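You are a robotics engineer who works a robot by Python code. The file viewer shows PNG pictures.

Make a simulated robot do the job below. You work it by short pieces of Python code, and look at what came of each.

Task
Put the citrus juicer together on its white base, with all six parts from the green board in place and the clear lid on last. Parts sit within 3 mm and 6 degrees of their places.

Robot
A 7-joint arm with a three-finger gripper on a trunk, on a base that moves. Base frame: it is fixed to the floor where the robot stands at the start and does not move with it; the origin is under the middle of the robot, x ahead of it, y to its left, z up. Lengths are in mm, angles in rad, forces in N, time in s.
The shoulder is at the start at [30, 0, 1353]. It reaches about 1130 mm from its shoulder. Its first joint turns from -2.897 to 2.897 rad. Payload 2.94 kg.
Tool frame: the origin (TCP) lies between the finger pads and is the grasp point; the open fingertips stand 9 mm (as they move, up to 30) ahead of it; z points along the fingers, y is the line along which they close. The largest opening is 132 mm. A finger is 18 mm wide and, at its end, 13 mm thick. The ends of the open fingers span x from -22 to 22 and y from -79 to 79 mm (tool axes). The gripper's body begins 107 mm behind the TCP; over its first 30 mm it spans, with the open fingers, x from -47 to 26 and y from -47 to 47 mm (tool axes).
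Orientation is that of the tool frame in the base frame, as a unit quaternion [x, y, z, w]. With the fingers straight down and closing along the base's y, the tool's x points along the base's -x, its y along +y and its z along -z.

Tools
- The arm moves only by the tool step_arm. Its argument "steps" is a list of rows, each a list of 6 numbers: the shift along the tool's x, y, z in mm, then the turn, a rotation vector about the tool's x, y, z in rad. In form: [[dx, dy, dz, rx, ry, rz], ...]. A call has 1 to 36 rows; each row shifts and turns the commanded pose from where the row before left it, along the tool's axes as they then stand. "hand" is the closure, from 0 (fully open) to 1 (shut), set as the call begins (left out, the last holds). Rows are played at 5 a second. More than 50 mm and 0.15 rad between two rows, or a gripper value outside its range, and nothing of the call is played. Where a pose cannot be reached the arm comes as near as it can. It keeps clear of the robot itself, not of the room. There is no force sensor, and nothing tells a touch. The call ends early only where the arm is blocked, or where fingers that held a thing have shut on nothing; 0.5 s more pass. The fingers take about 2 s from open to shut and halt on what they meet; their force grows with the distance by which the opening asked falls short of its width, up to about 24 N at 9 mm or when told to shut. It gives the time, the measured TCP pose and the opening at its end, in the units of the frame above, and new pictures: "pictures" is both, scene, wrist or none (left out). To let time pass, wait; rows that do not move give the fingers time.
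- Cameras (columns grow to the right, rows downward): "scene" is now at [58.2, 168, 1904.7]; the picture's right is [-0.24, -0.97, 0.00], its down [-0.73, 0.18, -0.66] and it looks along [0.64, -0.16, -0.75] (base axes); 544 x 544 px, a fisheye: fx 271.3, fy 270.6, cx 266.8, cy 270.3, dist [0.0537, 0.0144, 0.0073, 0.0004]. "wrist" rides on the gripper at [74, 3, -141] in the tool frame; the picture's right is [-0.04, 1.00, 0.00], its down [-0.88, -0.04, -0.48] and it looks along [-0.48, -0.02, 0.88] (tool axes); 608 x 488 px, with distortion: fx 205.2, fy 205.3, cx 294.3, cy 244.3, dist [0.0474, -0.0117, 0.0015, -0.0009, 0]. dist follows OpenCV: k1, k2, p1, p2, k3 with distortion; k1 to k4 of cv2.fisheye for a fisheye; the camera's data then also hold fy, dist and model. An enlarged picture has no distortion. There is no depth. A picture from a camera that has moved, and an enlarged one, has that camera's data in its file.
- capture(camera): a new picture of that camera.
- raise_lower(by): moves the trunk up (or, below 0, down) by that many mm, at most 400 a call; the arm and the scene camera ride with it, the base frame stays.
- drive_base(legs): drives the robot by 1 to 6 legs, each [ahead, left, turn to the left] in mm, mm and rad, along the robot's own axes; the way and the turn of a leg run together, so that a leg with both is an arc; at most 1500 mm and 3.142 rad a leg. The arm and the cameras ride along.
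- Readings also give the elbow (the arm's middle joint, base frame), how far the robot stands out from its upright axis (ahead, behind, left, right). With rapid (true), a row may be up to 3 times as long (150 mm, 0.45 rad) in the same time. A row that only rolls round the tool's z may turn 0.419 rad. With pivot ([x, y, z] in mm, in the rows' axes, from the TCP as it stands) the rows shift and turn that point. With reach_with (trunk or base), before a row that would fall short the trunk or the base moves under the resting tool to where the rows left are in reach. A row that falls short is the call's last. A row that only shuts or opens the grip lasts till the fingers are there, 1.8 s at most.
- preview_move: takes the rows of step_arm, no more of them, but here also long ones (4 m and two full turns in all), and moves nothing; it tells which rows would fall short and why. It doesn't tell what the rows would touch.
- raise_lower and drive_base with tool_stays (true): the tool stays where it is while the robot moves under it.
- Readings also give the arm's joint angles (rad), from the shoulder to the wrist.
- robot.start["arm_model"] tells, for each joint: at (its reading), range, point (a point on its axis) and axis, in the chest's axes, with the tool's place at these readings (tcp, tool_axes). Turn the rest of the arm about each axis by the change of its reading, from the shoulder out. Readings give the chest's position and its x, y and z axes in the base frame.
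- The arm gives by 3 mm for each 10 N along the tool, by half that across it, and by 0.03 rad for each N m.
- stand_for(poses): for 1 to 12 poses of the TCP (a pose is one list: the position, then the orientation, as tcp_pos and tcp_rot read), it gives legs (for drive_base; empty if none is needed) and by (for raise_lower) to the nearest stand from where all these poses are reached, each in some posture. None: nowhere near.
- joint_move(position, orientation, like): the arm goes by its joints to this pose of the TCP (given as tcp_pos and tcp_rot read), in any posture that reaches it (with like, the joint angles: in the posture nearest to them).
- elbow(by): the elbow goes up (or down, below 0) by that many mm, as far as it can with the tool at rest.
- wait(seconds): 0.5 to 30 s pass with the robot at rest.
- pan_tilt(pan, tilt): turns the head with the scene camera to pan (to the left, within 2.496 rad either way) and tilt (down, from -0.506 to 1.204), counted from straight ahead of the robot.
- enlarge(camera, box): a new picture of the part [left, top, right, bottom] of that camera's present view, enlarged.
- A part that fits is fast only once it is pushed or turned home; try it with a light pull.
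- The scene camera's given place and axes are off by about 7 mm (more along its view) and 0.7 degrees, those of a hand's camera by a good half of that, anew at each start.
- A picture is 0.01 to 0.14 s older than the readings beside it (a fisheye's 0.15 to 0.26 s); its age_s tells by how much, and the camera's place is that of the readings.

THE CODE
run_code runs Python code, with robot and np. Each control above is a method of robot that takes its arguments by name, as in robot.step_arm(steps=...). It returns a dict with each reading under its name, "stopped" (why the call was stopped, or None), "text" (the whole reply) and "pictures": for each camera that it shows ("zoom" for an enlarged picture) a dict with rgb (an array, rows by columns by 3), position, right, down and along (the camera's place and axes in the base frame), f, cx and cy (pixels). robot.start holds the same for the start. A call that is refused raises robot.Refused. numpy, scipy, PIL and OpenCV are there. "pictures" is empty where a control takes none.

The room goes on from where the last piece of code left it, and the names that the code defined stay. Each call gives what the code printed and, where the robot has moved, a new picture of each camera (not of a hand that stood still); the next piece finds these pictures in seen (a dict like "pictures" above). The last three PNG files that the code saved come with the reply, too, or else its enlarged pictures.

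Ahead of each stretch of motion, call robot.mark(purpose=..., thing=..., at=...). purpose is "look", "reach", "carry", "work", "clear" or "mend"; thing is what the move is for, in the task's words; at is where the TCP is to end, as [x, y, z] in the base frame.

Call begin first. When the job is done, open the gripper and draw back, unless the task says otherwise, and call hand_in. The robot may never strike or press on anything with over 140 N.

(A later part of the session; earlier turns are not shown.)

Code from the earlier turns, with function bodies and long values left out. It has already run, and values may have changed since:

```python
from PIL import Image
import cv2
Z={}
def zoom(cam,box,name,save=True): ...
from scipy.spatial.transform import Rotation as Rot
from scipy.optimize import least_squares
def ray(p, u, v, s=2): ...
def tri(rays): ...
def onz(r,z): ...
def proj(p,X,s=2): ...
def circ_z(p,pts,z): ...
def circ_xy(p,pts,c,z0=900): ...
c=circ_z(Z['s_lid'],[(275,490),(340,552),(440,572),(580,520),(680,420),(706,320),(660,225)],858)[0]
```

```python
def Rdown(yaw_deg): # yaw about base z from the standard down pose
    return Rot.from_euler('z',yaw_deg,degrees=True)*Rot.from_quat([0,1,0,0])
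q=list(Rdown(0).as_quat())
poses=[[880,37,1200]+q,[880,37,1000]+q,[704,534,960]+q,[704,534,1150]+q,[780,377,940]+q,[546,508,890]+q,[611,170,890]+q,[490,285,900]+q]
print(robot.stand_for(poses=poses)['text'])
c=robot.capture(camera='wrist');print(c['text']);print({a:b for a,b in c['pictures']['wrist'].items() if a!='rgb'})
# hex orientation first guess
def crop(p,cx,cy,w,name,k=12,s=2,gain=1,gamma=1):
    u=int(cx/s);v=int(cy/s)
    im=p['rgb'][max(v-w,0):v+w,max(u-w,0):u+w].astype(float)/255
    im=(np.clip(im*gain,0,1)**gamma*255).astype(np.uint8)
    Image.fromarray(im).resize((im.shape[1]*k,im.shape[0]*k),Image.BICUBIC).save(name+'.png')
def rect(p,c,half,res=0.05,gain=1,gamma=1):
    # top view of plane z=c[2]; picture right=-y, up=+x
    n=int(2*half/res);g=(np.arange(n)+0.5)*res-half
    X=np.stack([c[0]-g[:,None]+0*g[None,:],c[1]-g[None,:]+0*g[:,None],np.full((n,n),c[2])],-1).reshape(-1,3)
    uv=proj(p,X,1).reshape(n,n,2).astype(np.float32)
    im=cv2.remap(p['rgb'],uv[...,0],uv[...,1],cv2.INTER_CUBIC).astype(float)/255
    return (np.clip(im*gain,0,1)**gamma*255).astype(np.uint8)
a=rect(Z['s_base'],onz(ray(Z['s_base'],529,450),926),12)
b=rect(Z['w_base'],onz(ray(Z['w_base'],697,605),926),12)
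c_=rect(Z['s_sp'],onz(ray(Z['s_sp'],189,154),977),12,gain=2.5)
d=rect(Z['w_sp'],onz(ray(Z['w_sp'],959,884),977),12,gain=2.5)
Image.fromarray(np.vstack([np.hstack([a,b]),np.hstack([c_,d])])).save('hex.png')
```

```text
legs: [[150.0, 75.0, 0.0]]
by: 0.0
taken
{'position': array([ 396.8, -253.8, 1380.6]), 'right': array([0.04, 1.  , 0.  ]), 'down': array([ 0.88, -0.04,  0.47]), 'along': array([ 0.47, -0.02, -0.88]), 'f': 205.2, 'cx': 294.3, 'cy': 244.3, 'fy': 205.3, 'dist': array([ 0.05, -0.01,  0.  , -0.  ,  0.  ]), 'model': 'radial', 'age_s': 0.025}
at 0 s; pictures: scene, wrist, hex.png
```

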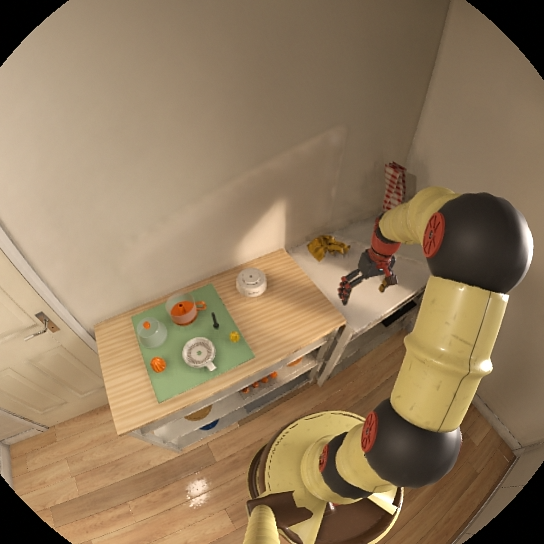

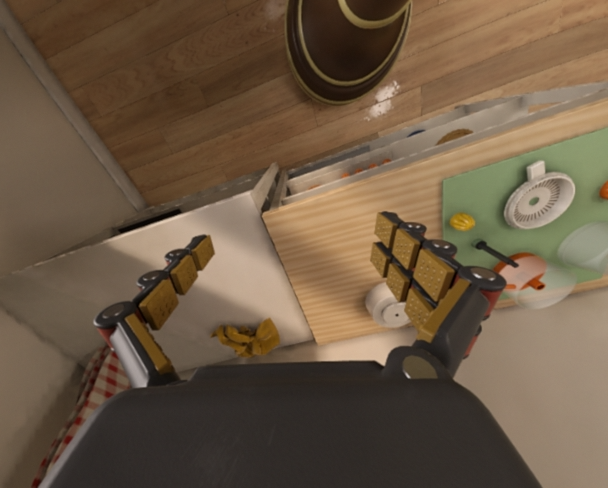

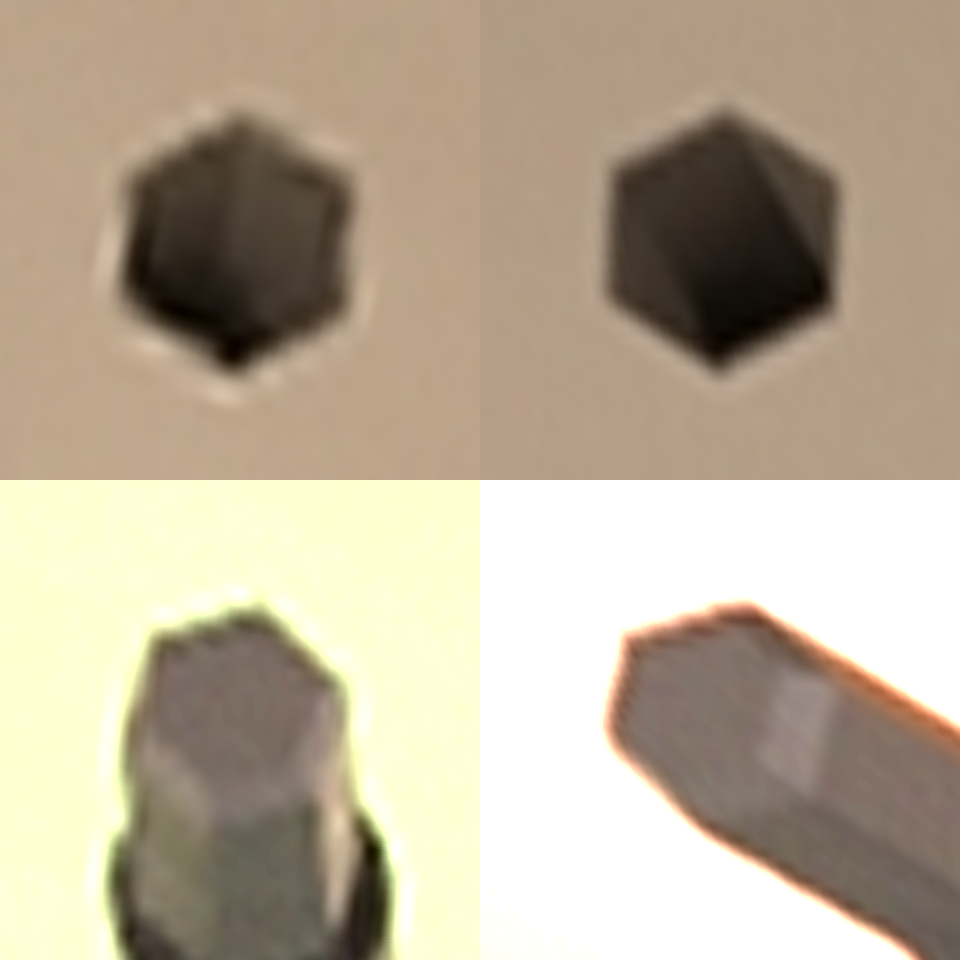

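```python
p=zoom('scene',[230,350,370,490],'s_floor');
p=zoom('wrist',[230,40,470,230],'w_floor');
```

```text
s_floor 2.72 times; it has an f, cx and cy of its own 739.0 153.4 -224.3 (544, 544, 3)
w_floor 2.58 times; it has an f, cx and cy of its own 529.9 165.1 517.2 (486, 608, 3)
at 0 s; pictures: s_floor.png, w_floor.png
```

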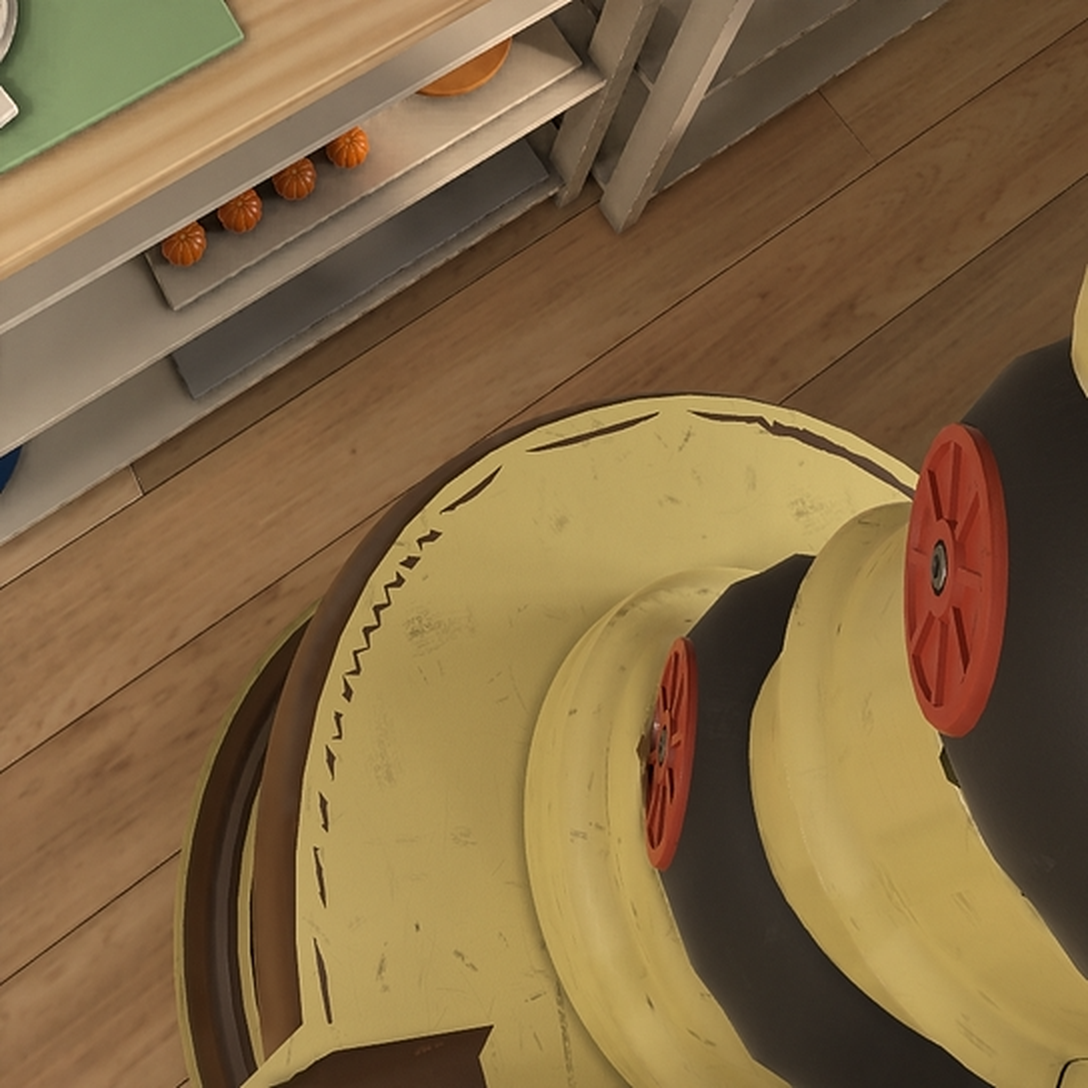

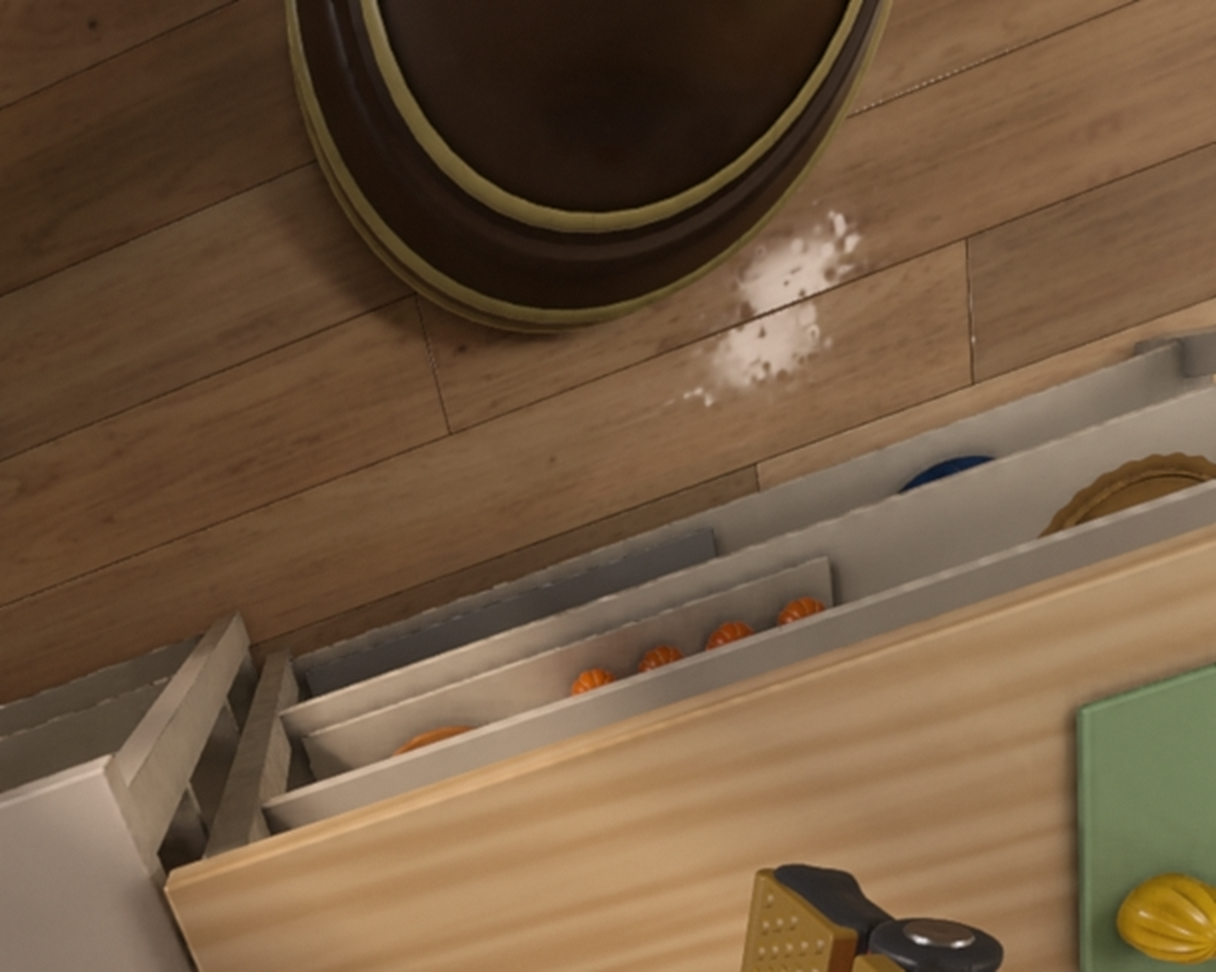

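```python
n=np.array([np.cos(np.radians(16)),np.sin(np.radians(16)),0])
for nm,q in [('s_floor',(563,209)),('s_floor',(620,233)),('w_floor',(290,652)),('w_floor',(238,613)),('w_floor',(1135,345)),('w_floor',(560,333))]:
    X=onz(ray(Z[nm],*q),0);print(nm,X,X@n)
for q in [(170,872),(700,700),(1210,527)]:
    X=onz(ray(Z['w_floor'],*q),830);print('top edge',X,X@n)
```

```text
s_floor [ 562.98 -284.54    0.  ] 462.73802750168795
s_floor [ 519.54 -342.13    0.  ] 405.1068154466754
w_floor [ 600.37 -312.46    0.  ] 490.9898727748379
w_floor [ 552.49 -372.97    0.  ] 428.28867100375555
w_floor [321.58 632.5    0.  ] 483.45993560905606
w_floor [283.02   2.22   0.  ] 272.6713259392332
top edge [ 588.95 -349.6   830.  ] 469.76772240398304
top edge [510.03 -71.99 830.  ] 470.42518411541084
top edge [441.21 157.57 830.  ] 467.55489751580257
at 0 s; pictures: none, as the robot has not moved
```

```python
LOG=[]
def rd(r):
    global last
    last=r
    LOG.append({k:v for k,v in r.items() if k!='pictures'})
    return r
def pose(r=None):
    r=r or last
    return np.array(r['tcp_pos'],float),Rot.from_quat(r['tcp_rot'])
rd(robot.start)
for k in Z: Z[k]['st']=0
robot.mark(purpose='reach',thing='spindle',at=[579,-207,1238])
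r=rd(robot.drive_base(legs=[[110,50,0]]))
print(r['text'])
```

```text
time_s: 2.2
tcp_pos: [578.5, -205.9, 1239.3]
tcp_rot: [0.0, 1.0, 0.001, -0.002]
gripper_width: 132.3
joint angles: [0.532, 0.066, 0.466, 1.745, 0.002, 0.862, -0.534]
elbow: [280.5, -33.5, 1747.5]
trunk travel left (down, up): [-416.0, 124.0]
robot x, y, heading: [108.8, 52.7, 0.001]
stands out: [536.0, 301.0, 273.0, 345.0]
chest position: [113.8, 50.7, 1352.0]
chest axes: [[1.0, -0.0001, -0.0039], [0.0001, 1.0, 0.0007], [0.0039, -0.0007, 1.0]]
head pan, tilt: [-0.246, 0.843]
at 2 s; pictures: scene, wrist
```

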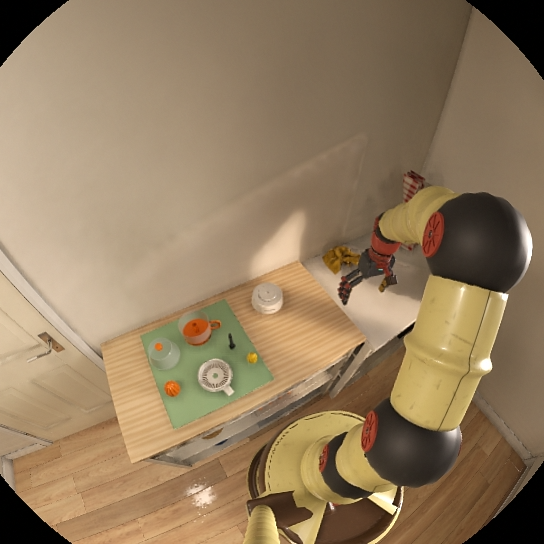

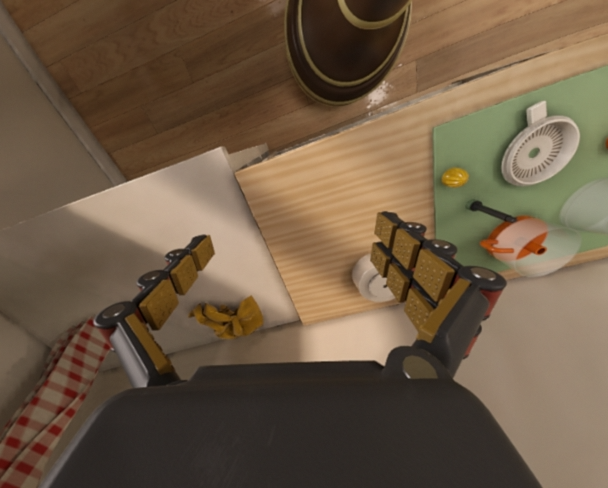

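```python
ST={0:LOG[0],1:last}; st=1
CAM={}
def newst():
    global st
    st=max(ST)+1; ST[st]=last; CAM.clear(); return st
def cam(c):
    if c not in CAM: CAM[c]=robot.capture(camera=c)['pictures'][c]
    return CAM[c]
def projfull(p,X):
    X=np.atleast_2d(X)-p['position']
    x=X@p['right']/(X@p['along']);y=X@p['down']/(X@p['along']);k=p['dist']
    r2=x*x+y*y
    if p['model']=='fisheye':
        r=np.sqrt(r2);t=np.arctan(r);td=t*(1+k[0]*t**2+k[1]*t**4+k[2]*t**6+k[3]*t**8);x,y=x*td/r,y*td/r
    else:
        f=1+k[0]*r2+k[1]*r2**2+k[4]*r2**3
        x,y=x*f+2*k[2]*x*y+k[3]*(r2+2*x*x),y*f+k[2]*(r2+2*y*y)+2*k[3]*x*y
    return np.stack([x*p['f']+p['cx'],y*p['fy']+p['cy']],1)
def look(c,X,name,half=None,save=True):
    p=cam(c);u,v=projfull(p,np.array(X,float))[0]
    H,W=p['rgb'].shape[:2]
    if half is None: half=36 if c=='scene' else 48
    hx,hy=half,half*H/W
    u=np.clip(u,hx,W-hx);v=np.clip(v,hy,H-hy)
    z=robot.enlarge(camera=c,box=[int(round(u-hx)),int(round(v-hy)),int(round(u+hx)),int(round(v+hy))])['pictures']['zoom']
    name=f'{c[0]}{st}_{name}'
    z['st']=st;Z[name]=z
    if save: Image.fromarray(z['rgb']).resize((z['rgb'].shape[1]*2,z['rgb'].shape[0]*2),Image.LANCZOS).save(name+'.png')
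    return z
def cam_in_tool():
    p=cam('wrist');t,R=pose()
    M=R.inv().as_matrix()@np.c_[p['right'],p['down'],p['along']]
    return R.inv().apply(p['position']-t),np.degrees(Rot.from_matrix(M).as_rotvec())
print(cam_in_tool(),cam('scene')['position'],cam('scene')['along']*100,cam('wrist')['position'])
look('scene',[650,240,900],'sp');look('scene',[880,37,900],'base',save=False);look('scene',[780,350,900],'jug',save=False);look('scene',[640,520,900],'lid',save=False);look('scene',[560,320,870],'str',save=False)
look('wrist',[640,200,900],'sp',save=False);look('wrist',[780,350,900],'jug',half=62);look('wrist',[560,320,870],'str',half=60)
```

```text
(array([  73.17,    2.78, -141.5 ]), array([-22.  , -23.01,  90.29])) [ 167.   218.8 1904.7] [ 64.17 -16.15 -74.97] [ 505.9 -203.4 1381.1]
at 2 s; pictures: s1_sp.png, w1_jug.png, w1_str.png
```

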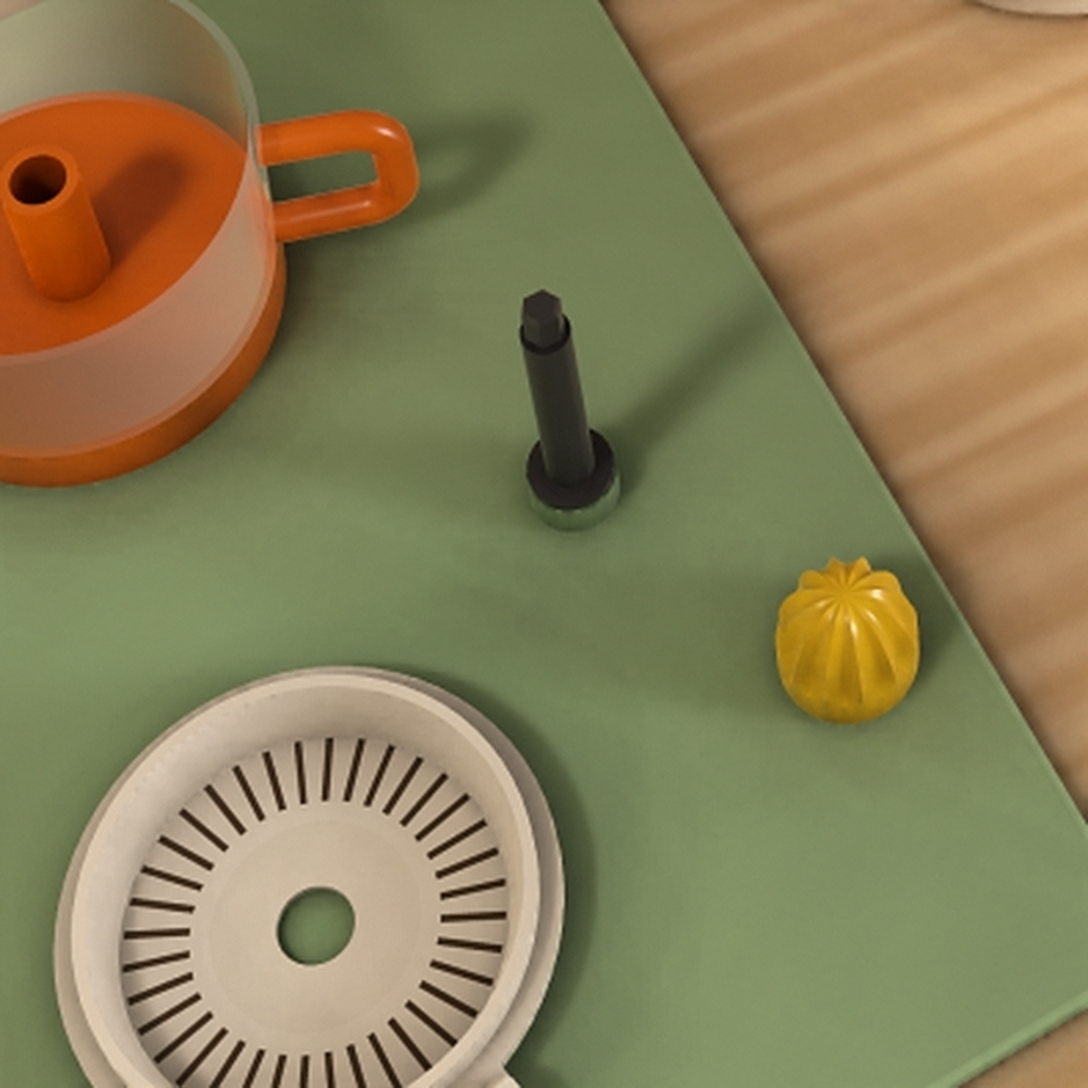

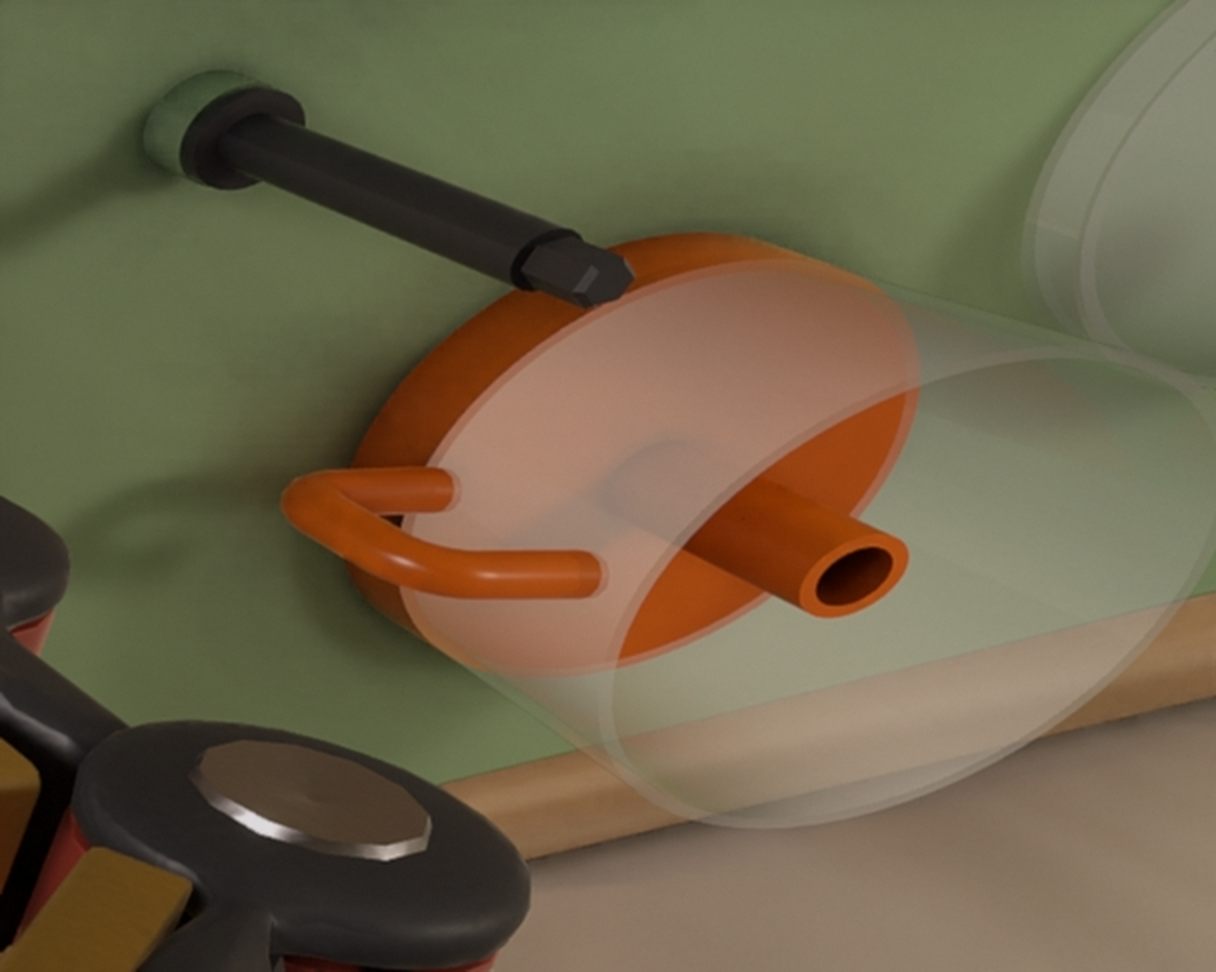

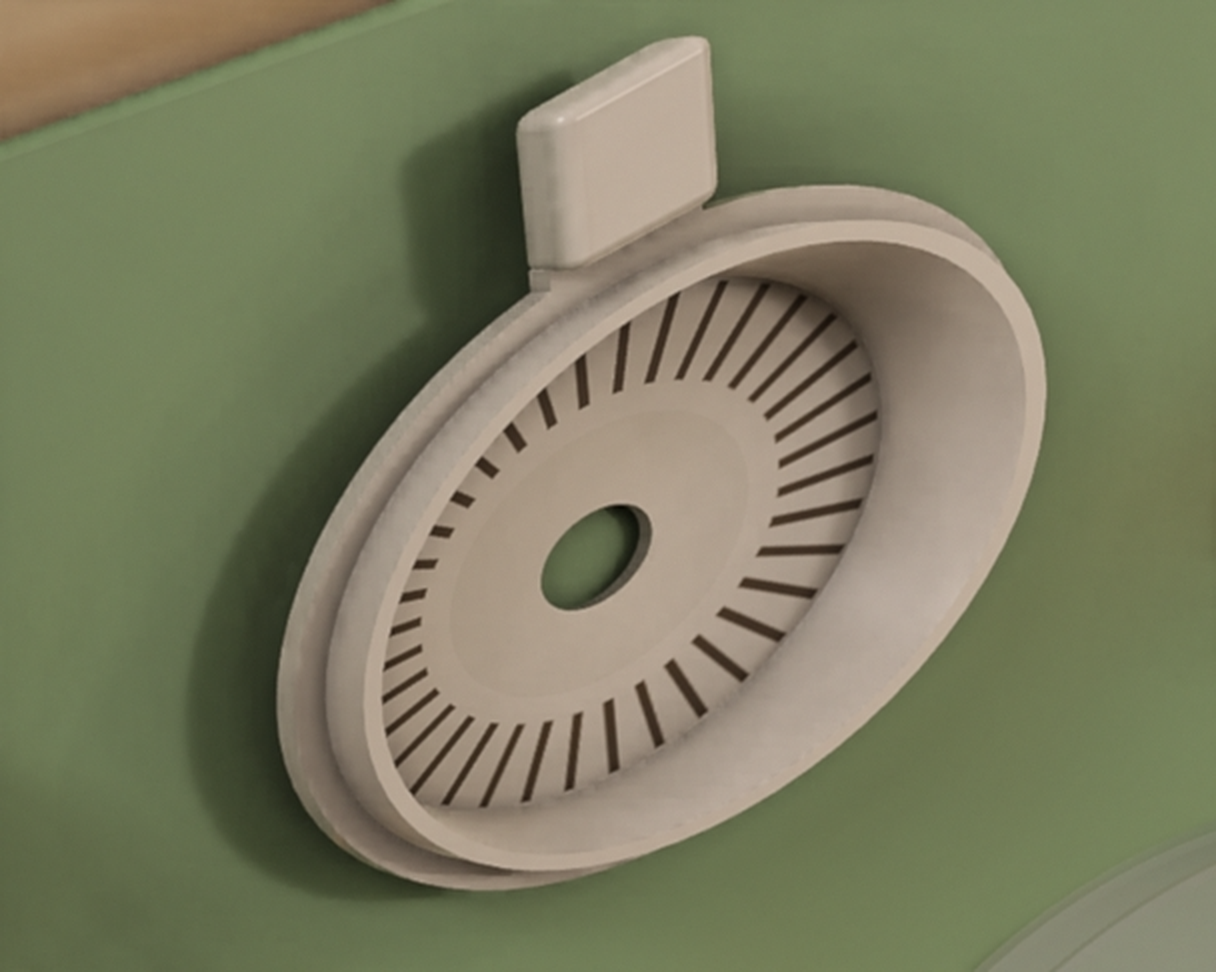

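```python
from scipy.spatial.transform import Slerp
CIT=[]  # camera in tool samples
def add_cit(p,r):
    t,R=pose(r);M=R.inv().as_matrix()@np.c_[p['right'],p['down'],p['along']]
    CIT.append((R.inv().apply(p['position']-t),Rot.from_matrix(M)))
add_cit(robot.start['pictures']['wrist'],ST[0]);add_cit(cam('wrist'),ST[1])
def cit(): return np.mean([c[0] for c in CIT],0),Rot.concatenate([c[1] for c in CIT]).mean()
def tool_from(p):
    t,Rc=cit();R=Rot.from_matrix(np.c_[p['right'],p['down'],p['along']])*Rc.inv()
    return p['position']-R.apply(t),R
cmd=list(tool_from(cam('wrist')))
def plan(wps,start=None,v=42,a=14,w=0.12,blend=40,vend=None):
    # wps: list of (pos,Rot); corners are rounded, speed eases in and out
    p0,R0=start or cmd
    P=[np.array(p0,float)]+[np.array(p,float) for p,_ in wps];Rs=Rot.concatenate([R0]+[R for _,R in wps])
    pts=[];us=[]
    L=[max(np.linalg.norm(P[i+1]-P[i]),1e-6) for i in range(len(P)-1)]
    b=[0]+[min(blend,0.45*L[i-1],0.45*L[i]) for i in range(1,len(P)-1)]+[0]
    for i in range(len(P)-1):
        f0,f1=b[i]/L[i],1-b[i+1]/L[i]
        for t in np.linspace(f0,f1,200,endpoint=False): pts.append(P[i]+t*(P[i+1]-P[i]));us.append(i+t)
        if i<len(P)-2:
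            g=b[i+1]/L[i+1];A=P[i]+f1*(P[i+1]-P[i]);C=P[i+1]+g*(P[i+2]-P[i+1])
            for t in np.linspace(0,1,100,endpoint=False):
                pts.append((1-t)**2*A+2*t*(1-t)*P[i+1]+t*t*C);us.append((1-t)**2*(i+f1)+2*t*(1-t)*(i+1)+t*t*(i+1+g))
    pts.append(P[-1]);us.append(len(P)-1);pts=np.array(pts);us=np.array(us)
    sl=Slerp(np.arange(len(P)),Rs);RR=sl(us)
    ds=np.maximum(np.linalg.norm(np.diff(pts,axis=0),axis=1),(RR[:-1].inv()*RR[1:]).magnitude()*v/w)+1e-9
    s=np.r_[0,np.cumsum(ds)];S=s[-1];sm=(s[1:]+s[:-1])/2
    vel=np.minimum(v,np.minimum(np.sqrt(2*a*sm),np.sqrt(2*(vend or a)*(S-sm))))
    T=np.r_[0,np.cumsum(ds/vel)];n=max(1,int(np.ceil(T[-1])))
    ti=np.linspace(0,T[-1],n+1)
    pp=np.stack([np.interp(ti,T,pts[:,k]) for k in range(3)],1);rr=sl(np.clip(np.interp(ti,T,us),0,len(P)-1))
    rows=[list(map(float,np.r_[rr[i].inv().apply(pp[i+1]-pp[i]),(rr[i].inv()*rr[i+1]).as_rotvec()])) for i in range(n)]
    return rows
def yawtilt(R):
    e=(R*Rdown(0).inv());x=e.apply([1,0,0]);z=e.apply([0,0,1])
    return np.array([np.degrees(np.arctan2(x[1],x[0])),np.degrees(z[0]),np.degrees(z[1])])
def report():
    p,R=tool_from(cam('wrist'))
    print('st',st,'t',last['time_s'],'stopped',last['stopped'],'| read',last['tcp_pos'],'| cam-tcp',p,yawtilt(R),'| cmd',cmd[0],yawtilt(cmd[1]),'| w',last['gripper_width'])
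def go(wps,hand=None,extra=0,**kw):
    rows=plan(wps,**kw)+[[0]*6]*extra
    args=dict(steps=rows)
    if hand is not None: args['hand']=hand
    r=rd(robot.step_arm(**args))
    cmd[0]=np.array(wps[-1][0],float);cmd[1]=wps[-1][1]
    newst();add_cit(cam('wrist'),r);print(len(rows),'rows');report()
    if r['stopped']: print(r['text'])
    return r
def grip(h,n=1):
    r=rd(robot.step_arm(steps=[[0]*6]*n,hand=h));newst();add_cit(cam('wrist'),r);report();return r
print(cmd[0],yawtilt(cmd[1]))
wps=[([680,200,1130],Rdown(10)),([684,237,1050],Rdown(10))]
rows=plan(wps);print(np.array(rows))
print(robot.preview_move(steps=rows)['text'])
```

```text
[ 578.37 -206.25 1239.13] [ 0.05  0.19 -0.07]
[[ -2.01   7.99   2.15   0.    -0.    -0.  ]
 [ -4.97  19.43   5.23   0.    -0.    -0.01]
 [ -8.2   31.01   8.37   0.    -0.    -0.01]
 [-10.27  36.86   9.99   0.    -0.    -0.02]
 [-10.86  36.7    9.98   0.    -0.    -0.02]
 [-11.44  36.52   9.98   0.    -0.    -0.02]
 [-12.01  36.34   9.98   0.    -0.    -0.02]
 [-12.58  36.15   9.98   0.    -0.    -0.02]
 [-13.15  35.94   9.98   0.    -0.    -0.02]
 [-13.72  35.73   9.98   0.    -0.    -0.02]
 [-14.28  35.51   9.98   0.    -0.    -0.02]
 [-14.14  34.29  13.23   0.    -0.    -0.02]
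 [ -9.74  25.52  27.89   0.     0.     0.  ]
 [ -3.93  13.25  28.61   0.     0.     0.  ]
 [ -2.27   7.85  17.56   0.     0.     0.  ]
 [ -0.82   2.82   6.32   0.     0.     0.  ]]
every row is in reach
at 2 s; pictures: scene, wrist
```

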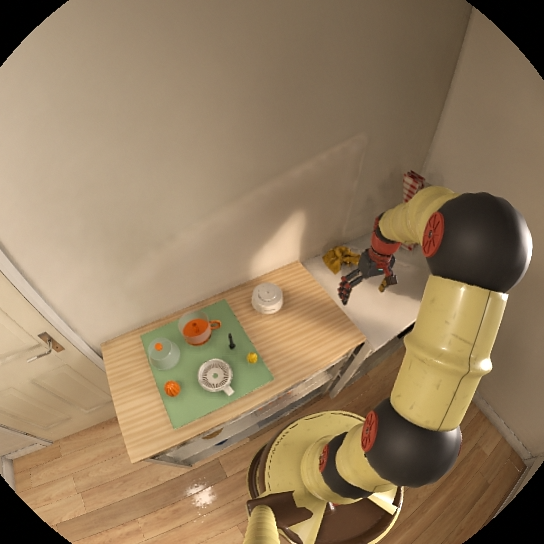

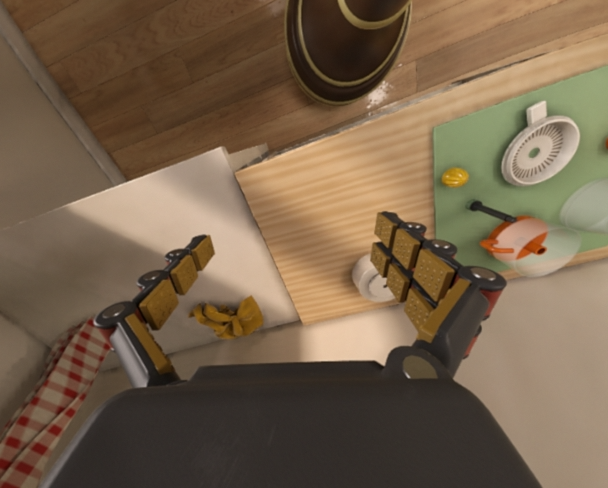

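```python
t,R=tool_from(cam('wrist'))
look('wrist',t+R.apply([0,-66,0]),'thumb',save=False);look('wrist',t+R.apply([0,66,0]),'two',save=False);look('scene',t+R.apply([0,0,-30]),'hand',half=42,save=False)
robot.mark(purpose='reach',thing='spindle',at=[684,237,960])
go([([678,205,1120],Rdown(10)),([684,237,1040],Rdown(10))],hand=0.68)
look('wrist',[684,237,940],'sp');look('wrist',[880,37,920],'base');look('wrist',[780,377,920],'jug');
```

```text
16 rows
st 2 t 6.3 stopped None | read [683.8, 237.4, 1041.4] | cam-tcp [ 683.27  236.86 1042.07] [ 9.75 -0.   -0.11] | cmd [ 684.  237. 1040.] [10.  0.  0.] | w 42.5
at 6 s; pictures: scene, wrist, w2_sp.png, w2_base.png, w2_jug.png
```

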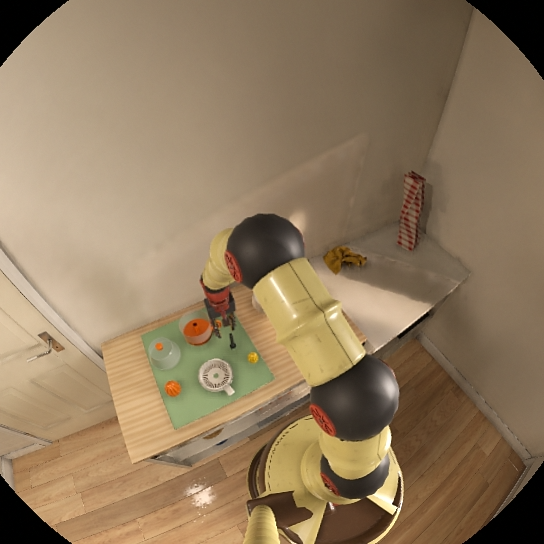

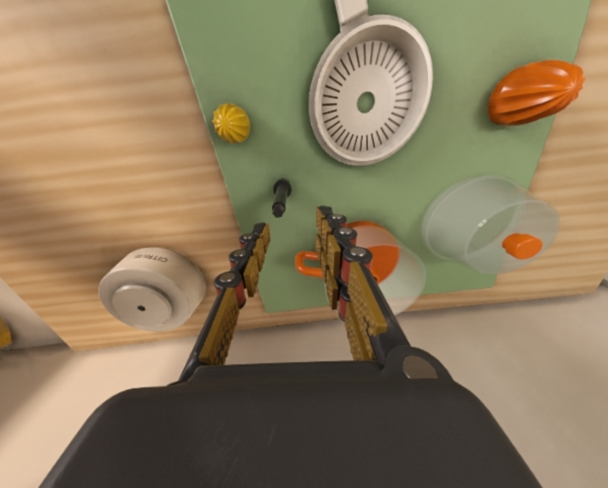

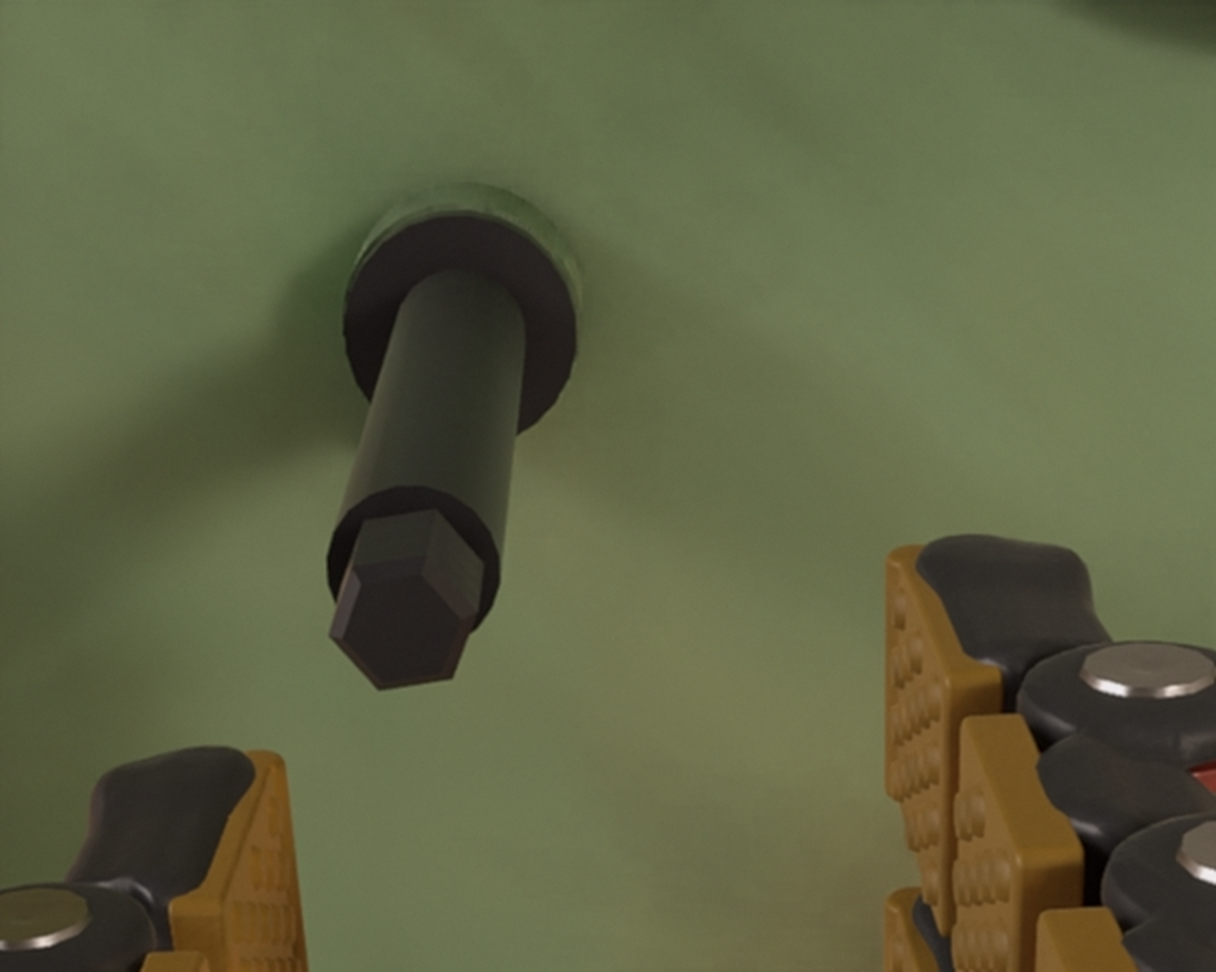

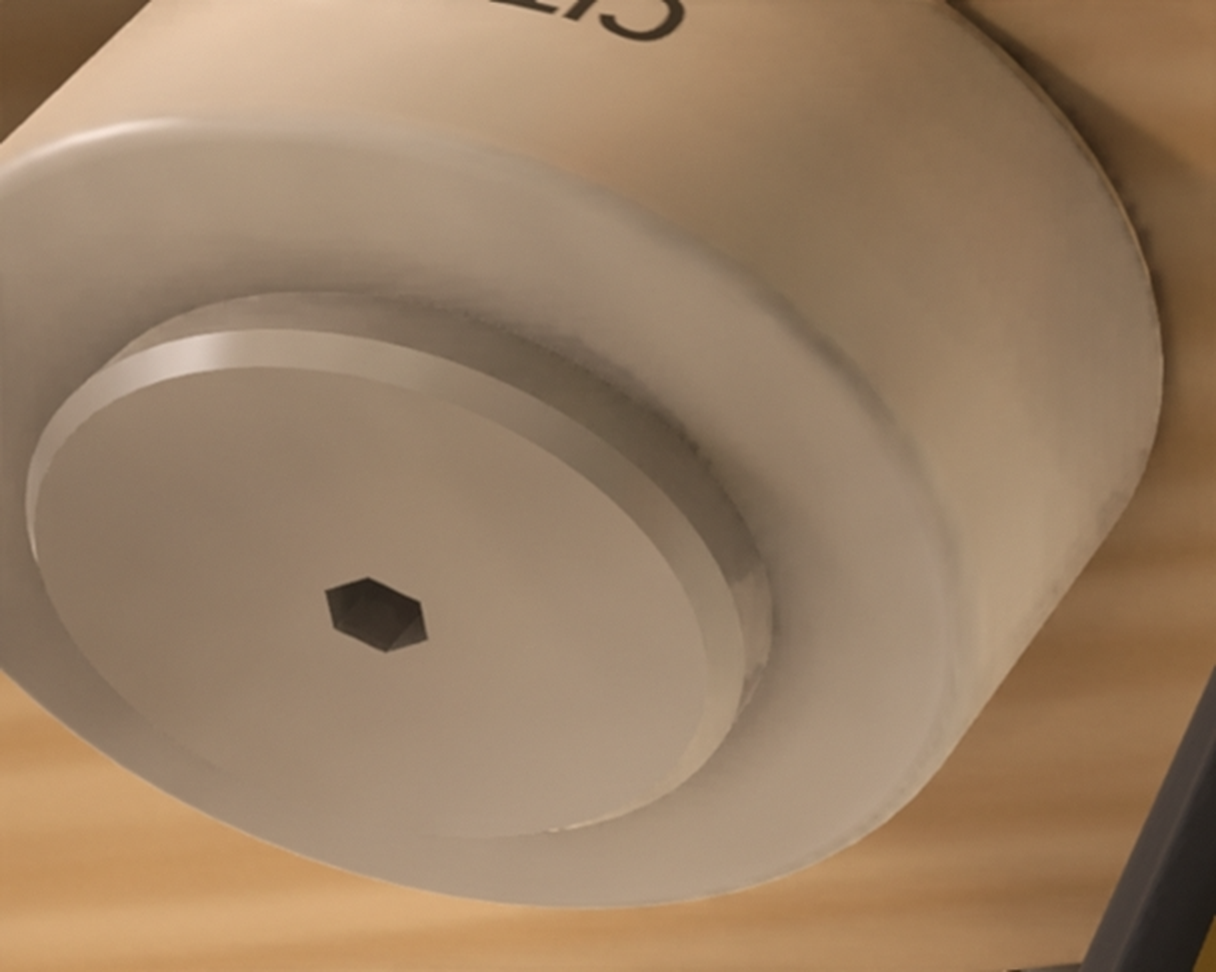

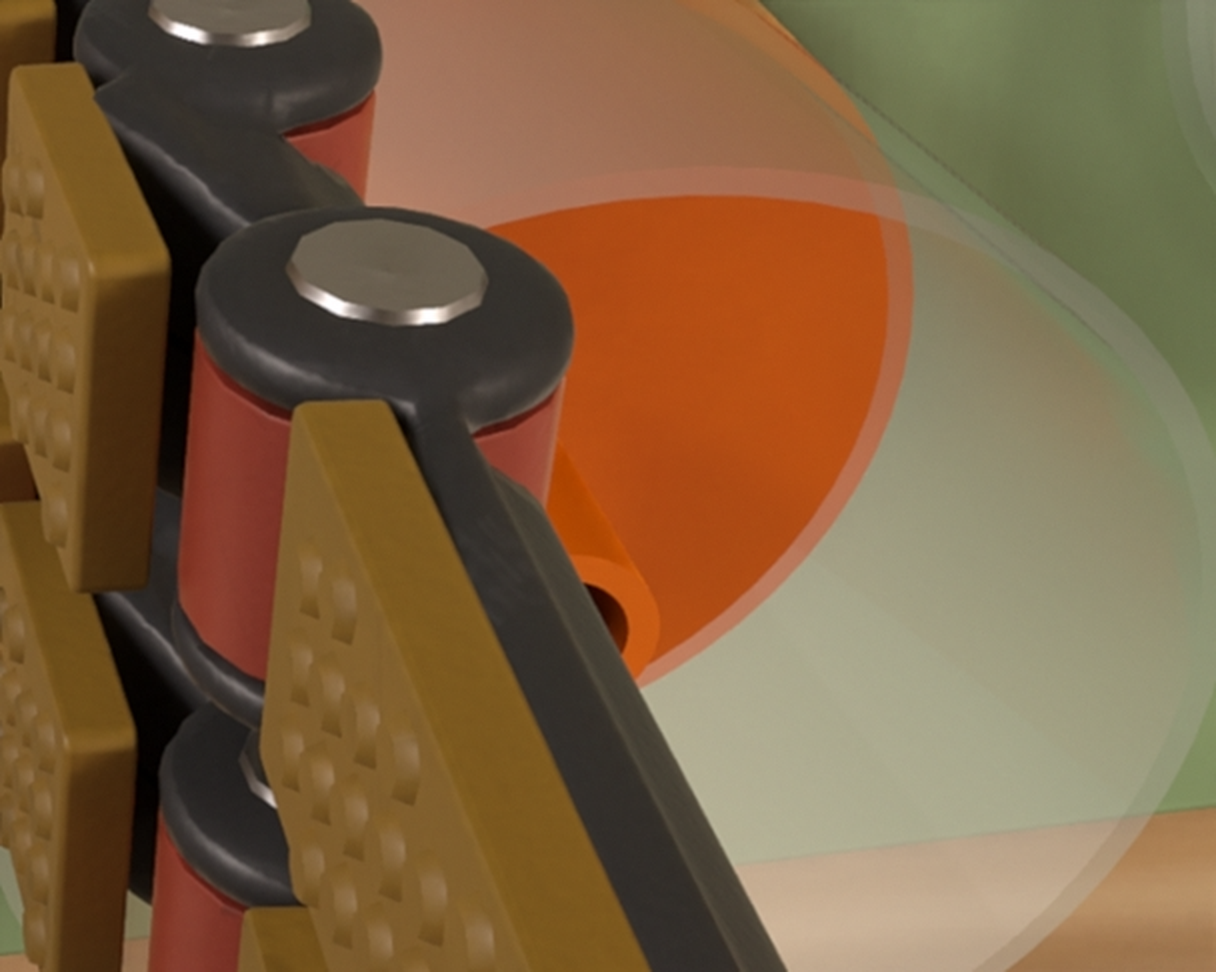

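```python
look('wrist',[611,168,880],'yc');look('wrist',[570,330,865],'str');look('wrist',[704,534,930],'knob')
look('wrist',[546,508,890],'oc',half=60,save=False);look('wrist',[555,322,865],'strall',half=105,save=False);look('wrist',[704,534,900],'lid',half=80,save=False)
look('wrist',[880,37,890],'baseall',half=62,save=False)
t,R=tool_from(cam('wrist'))
look('wrist',t+R.apply([0,0,8]),'fing',half=55,save=False)
look('scene',[684,237,980],'hand',save=False);look('scene',[590,260,880],'str',save=False);
print(cam('scene')['position'])
```

```text
[ 168.9  224.8 1904.1]
at 6 s; pictures: w2_yc.png, w2_str.png, w2_knob.png
```

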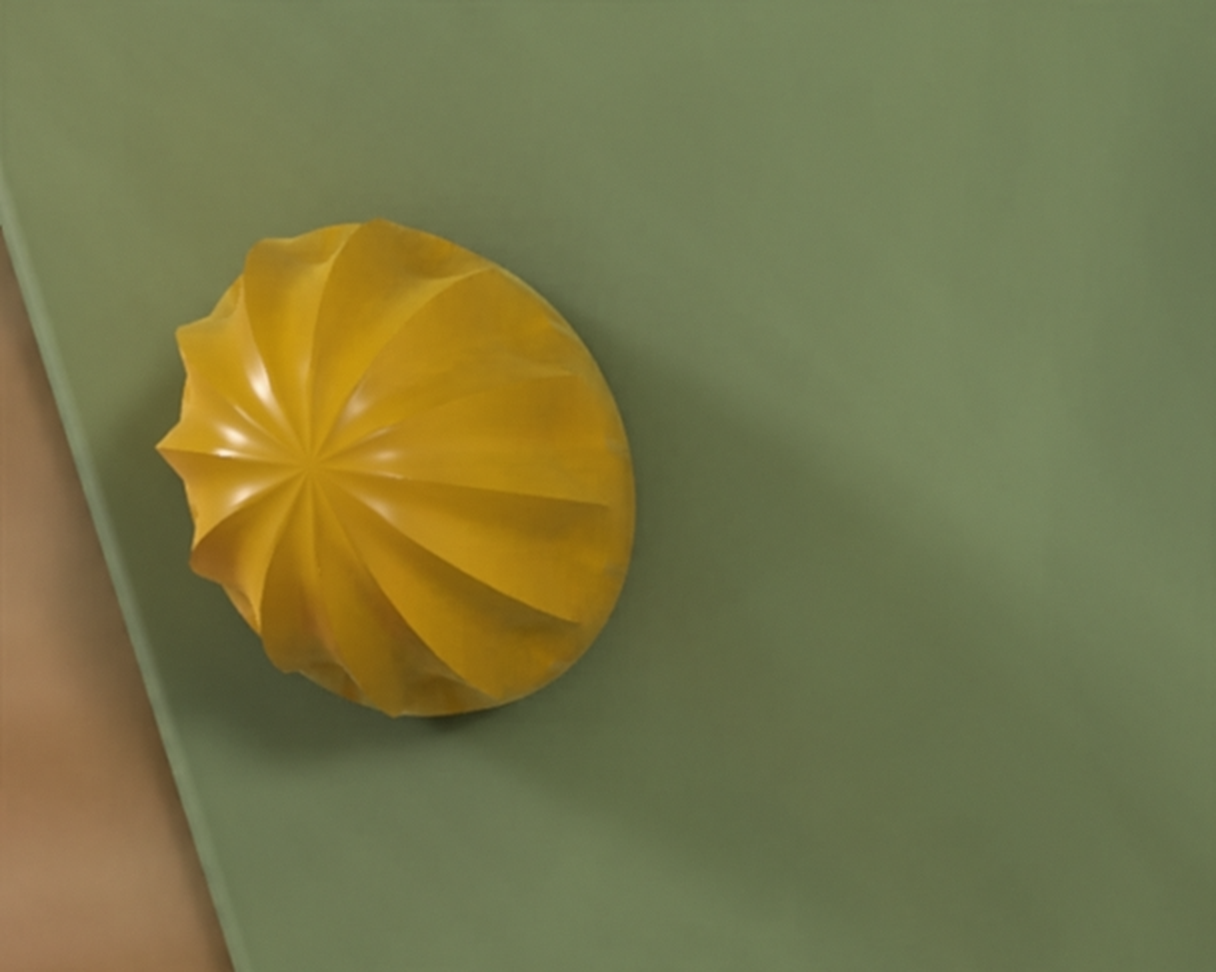

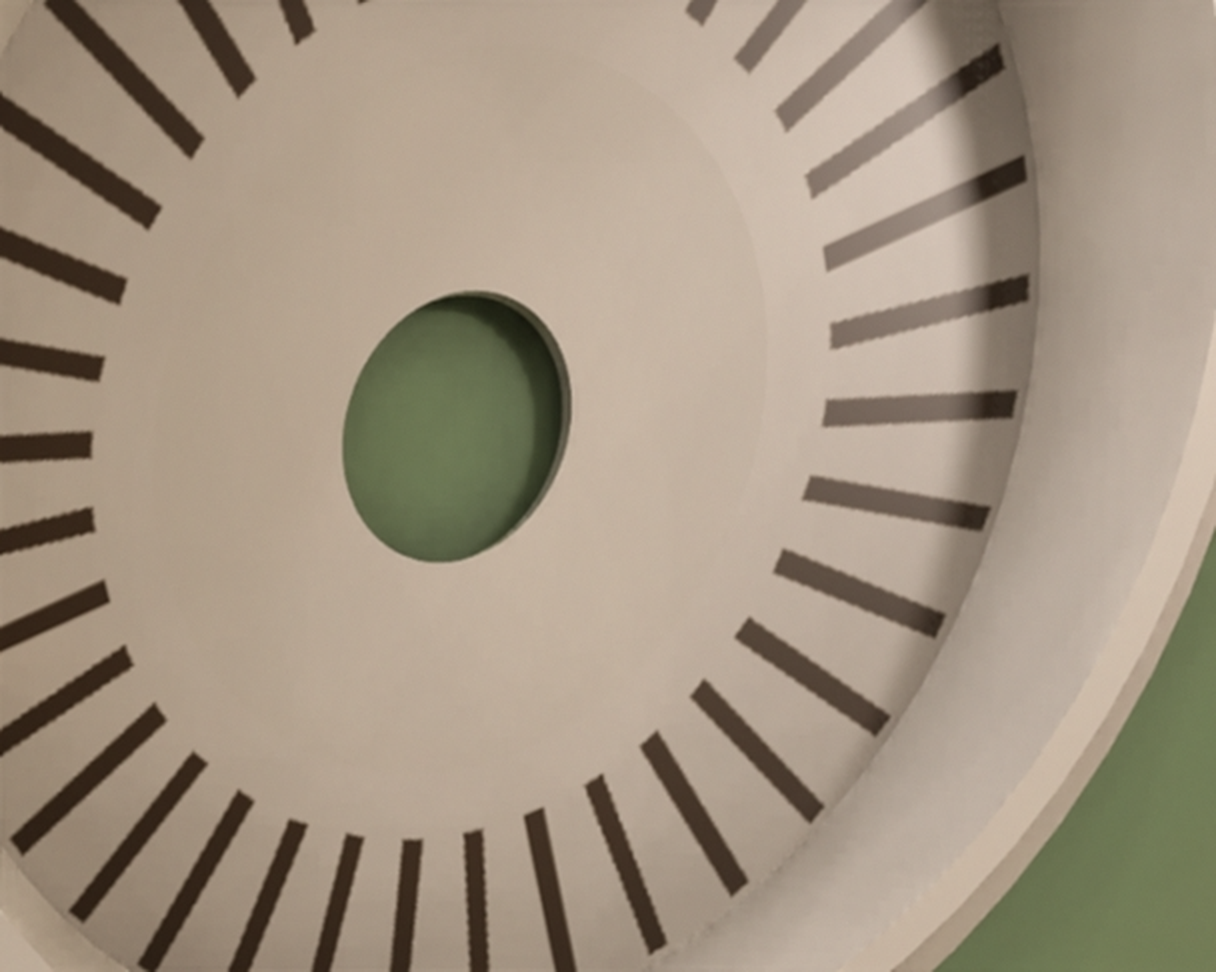

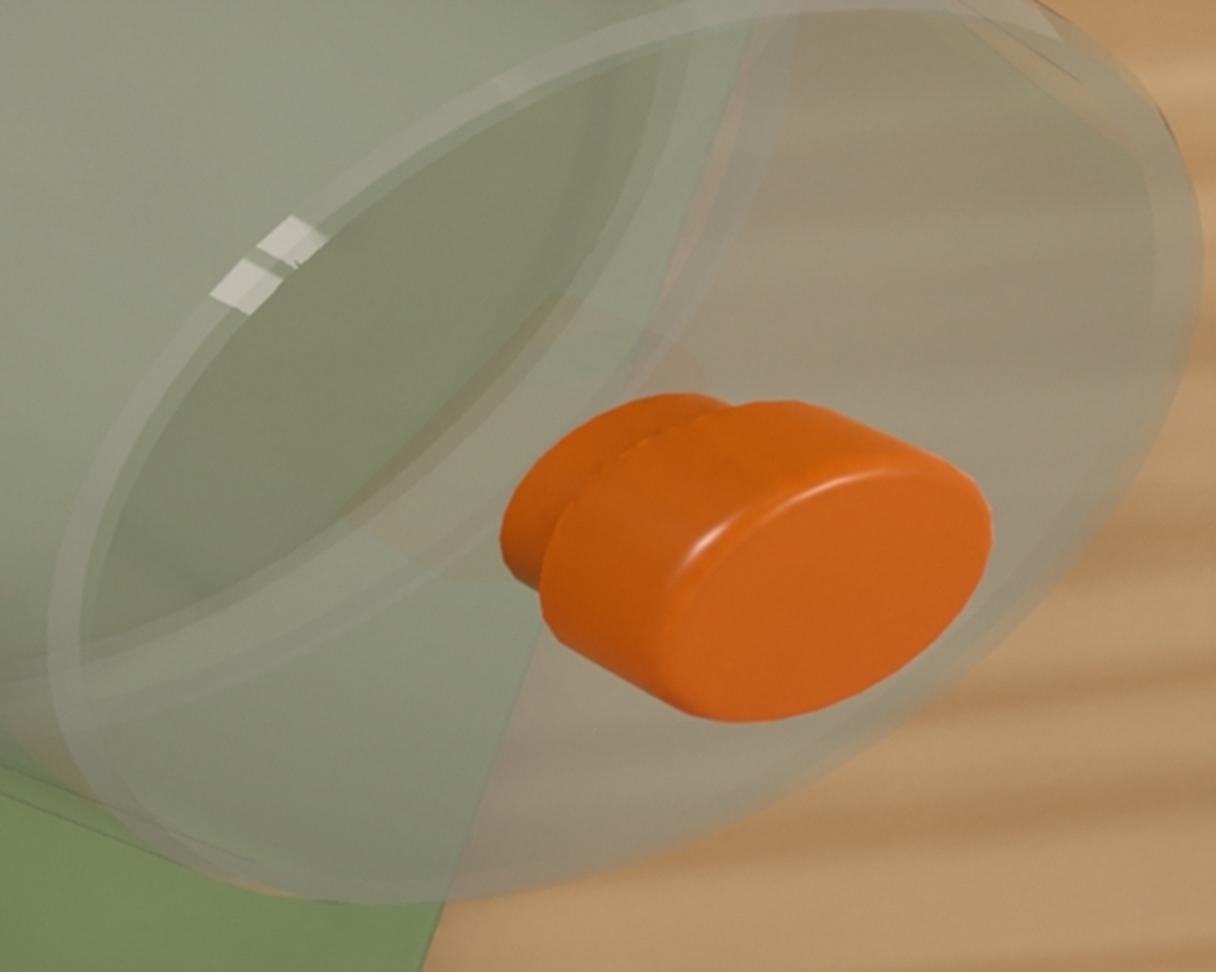

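```python
def show(name,gain=1,gamma=1):
    z=Z[name];im=(np.clip(z['rgb']/255*gain,0,1)**gamma*255).astype(np.uint8)
    Image.fromarray(im).resize((im.shape[1]*2,im.shape[0]*2),Image.LANCZOS).save(name+'_v.png')
show('w2_fing');show('s2_hand');show('w2_oc')
```

```text
at 6 s; pictures: w2_fing_v.png, s2_hand_v.png, w2_oc_v.png
```

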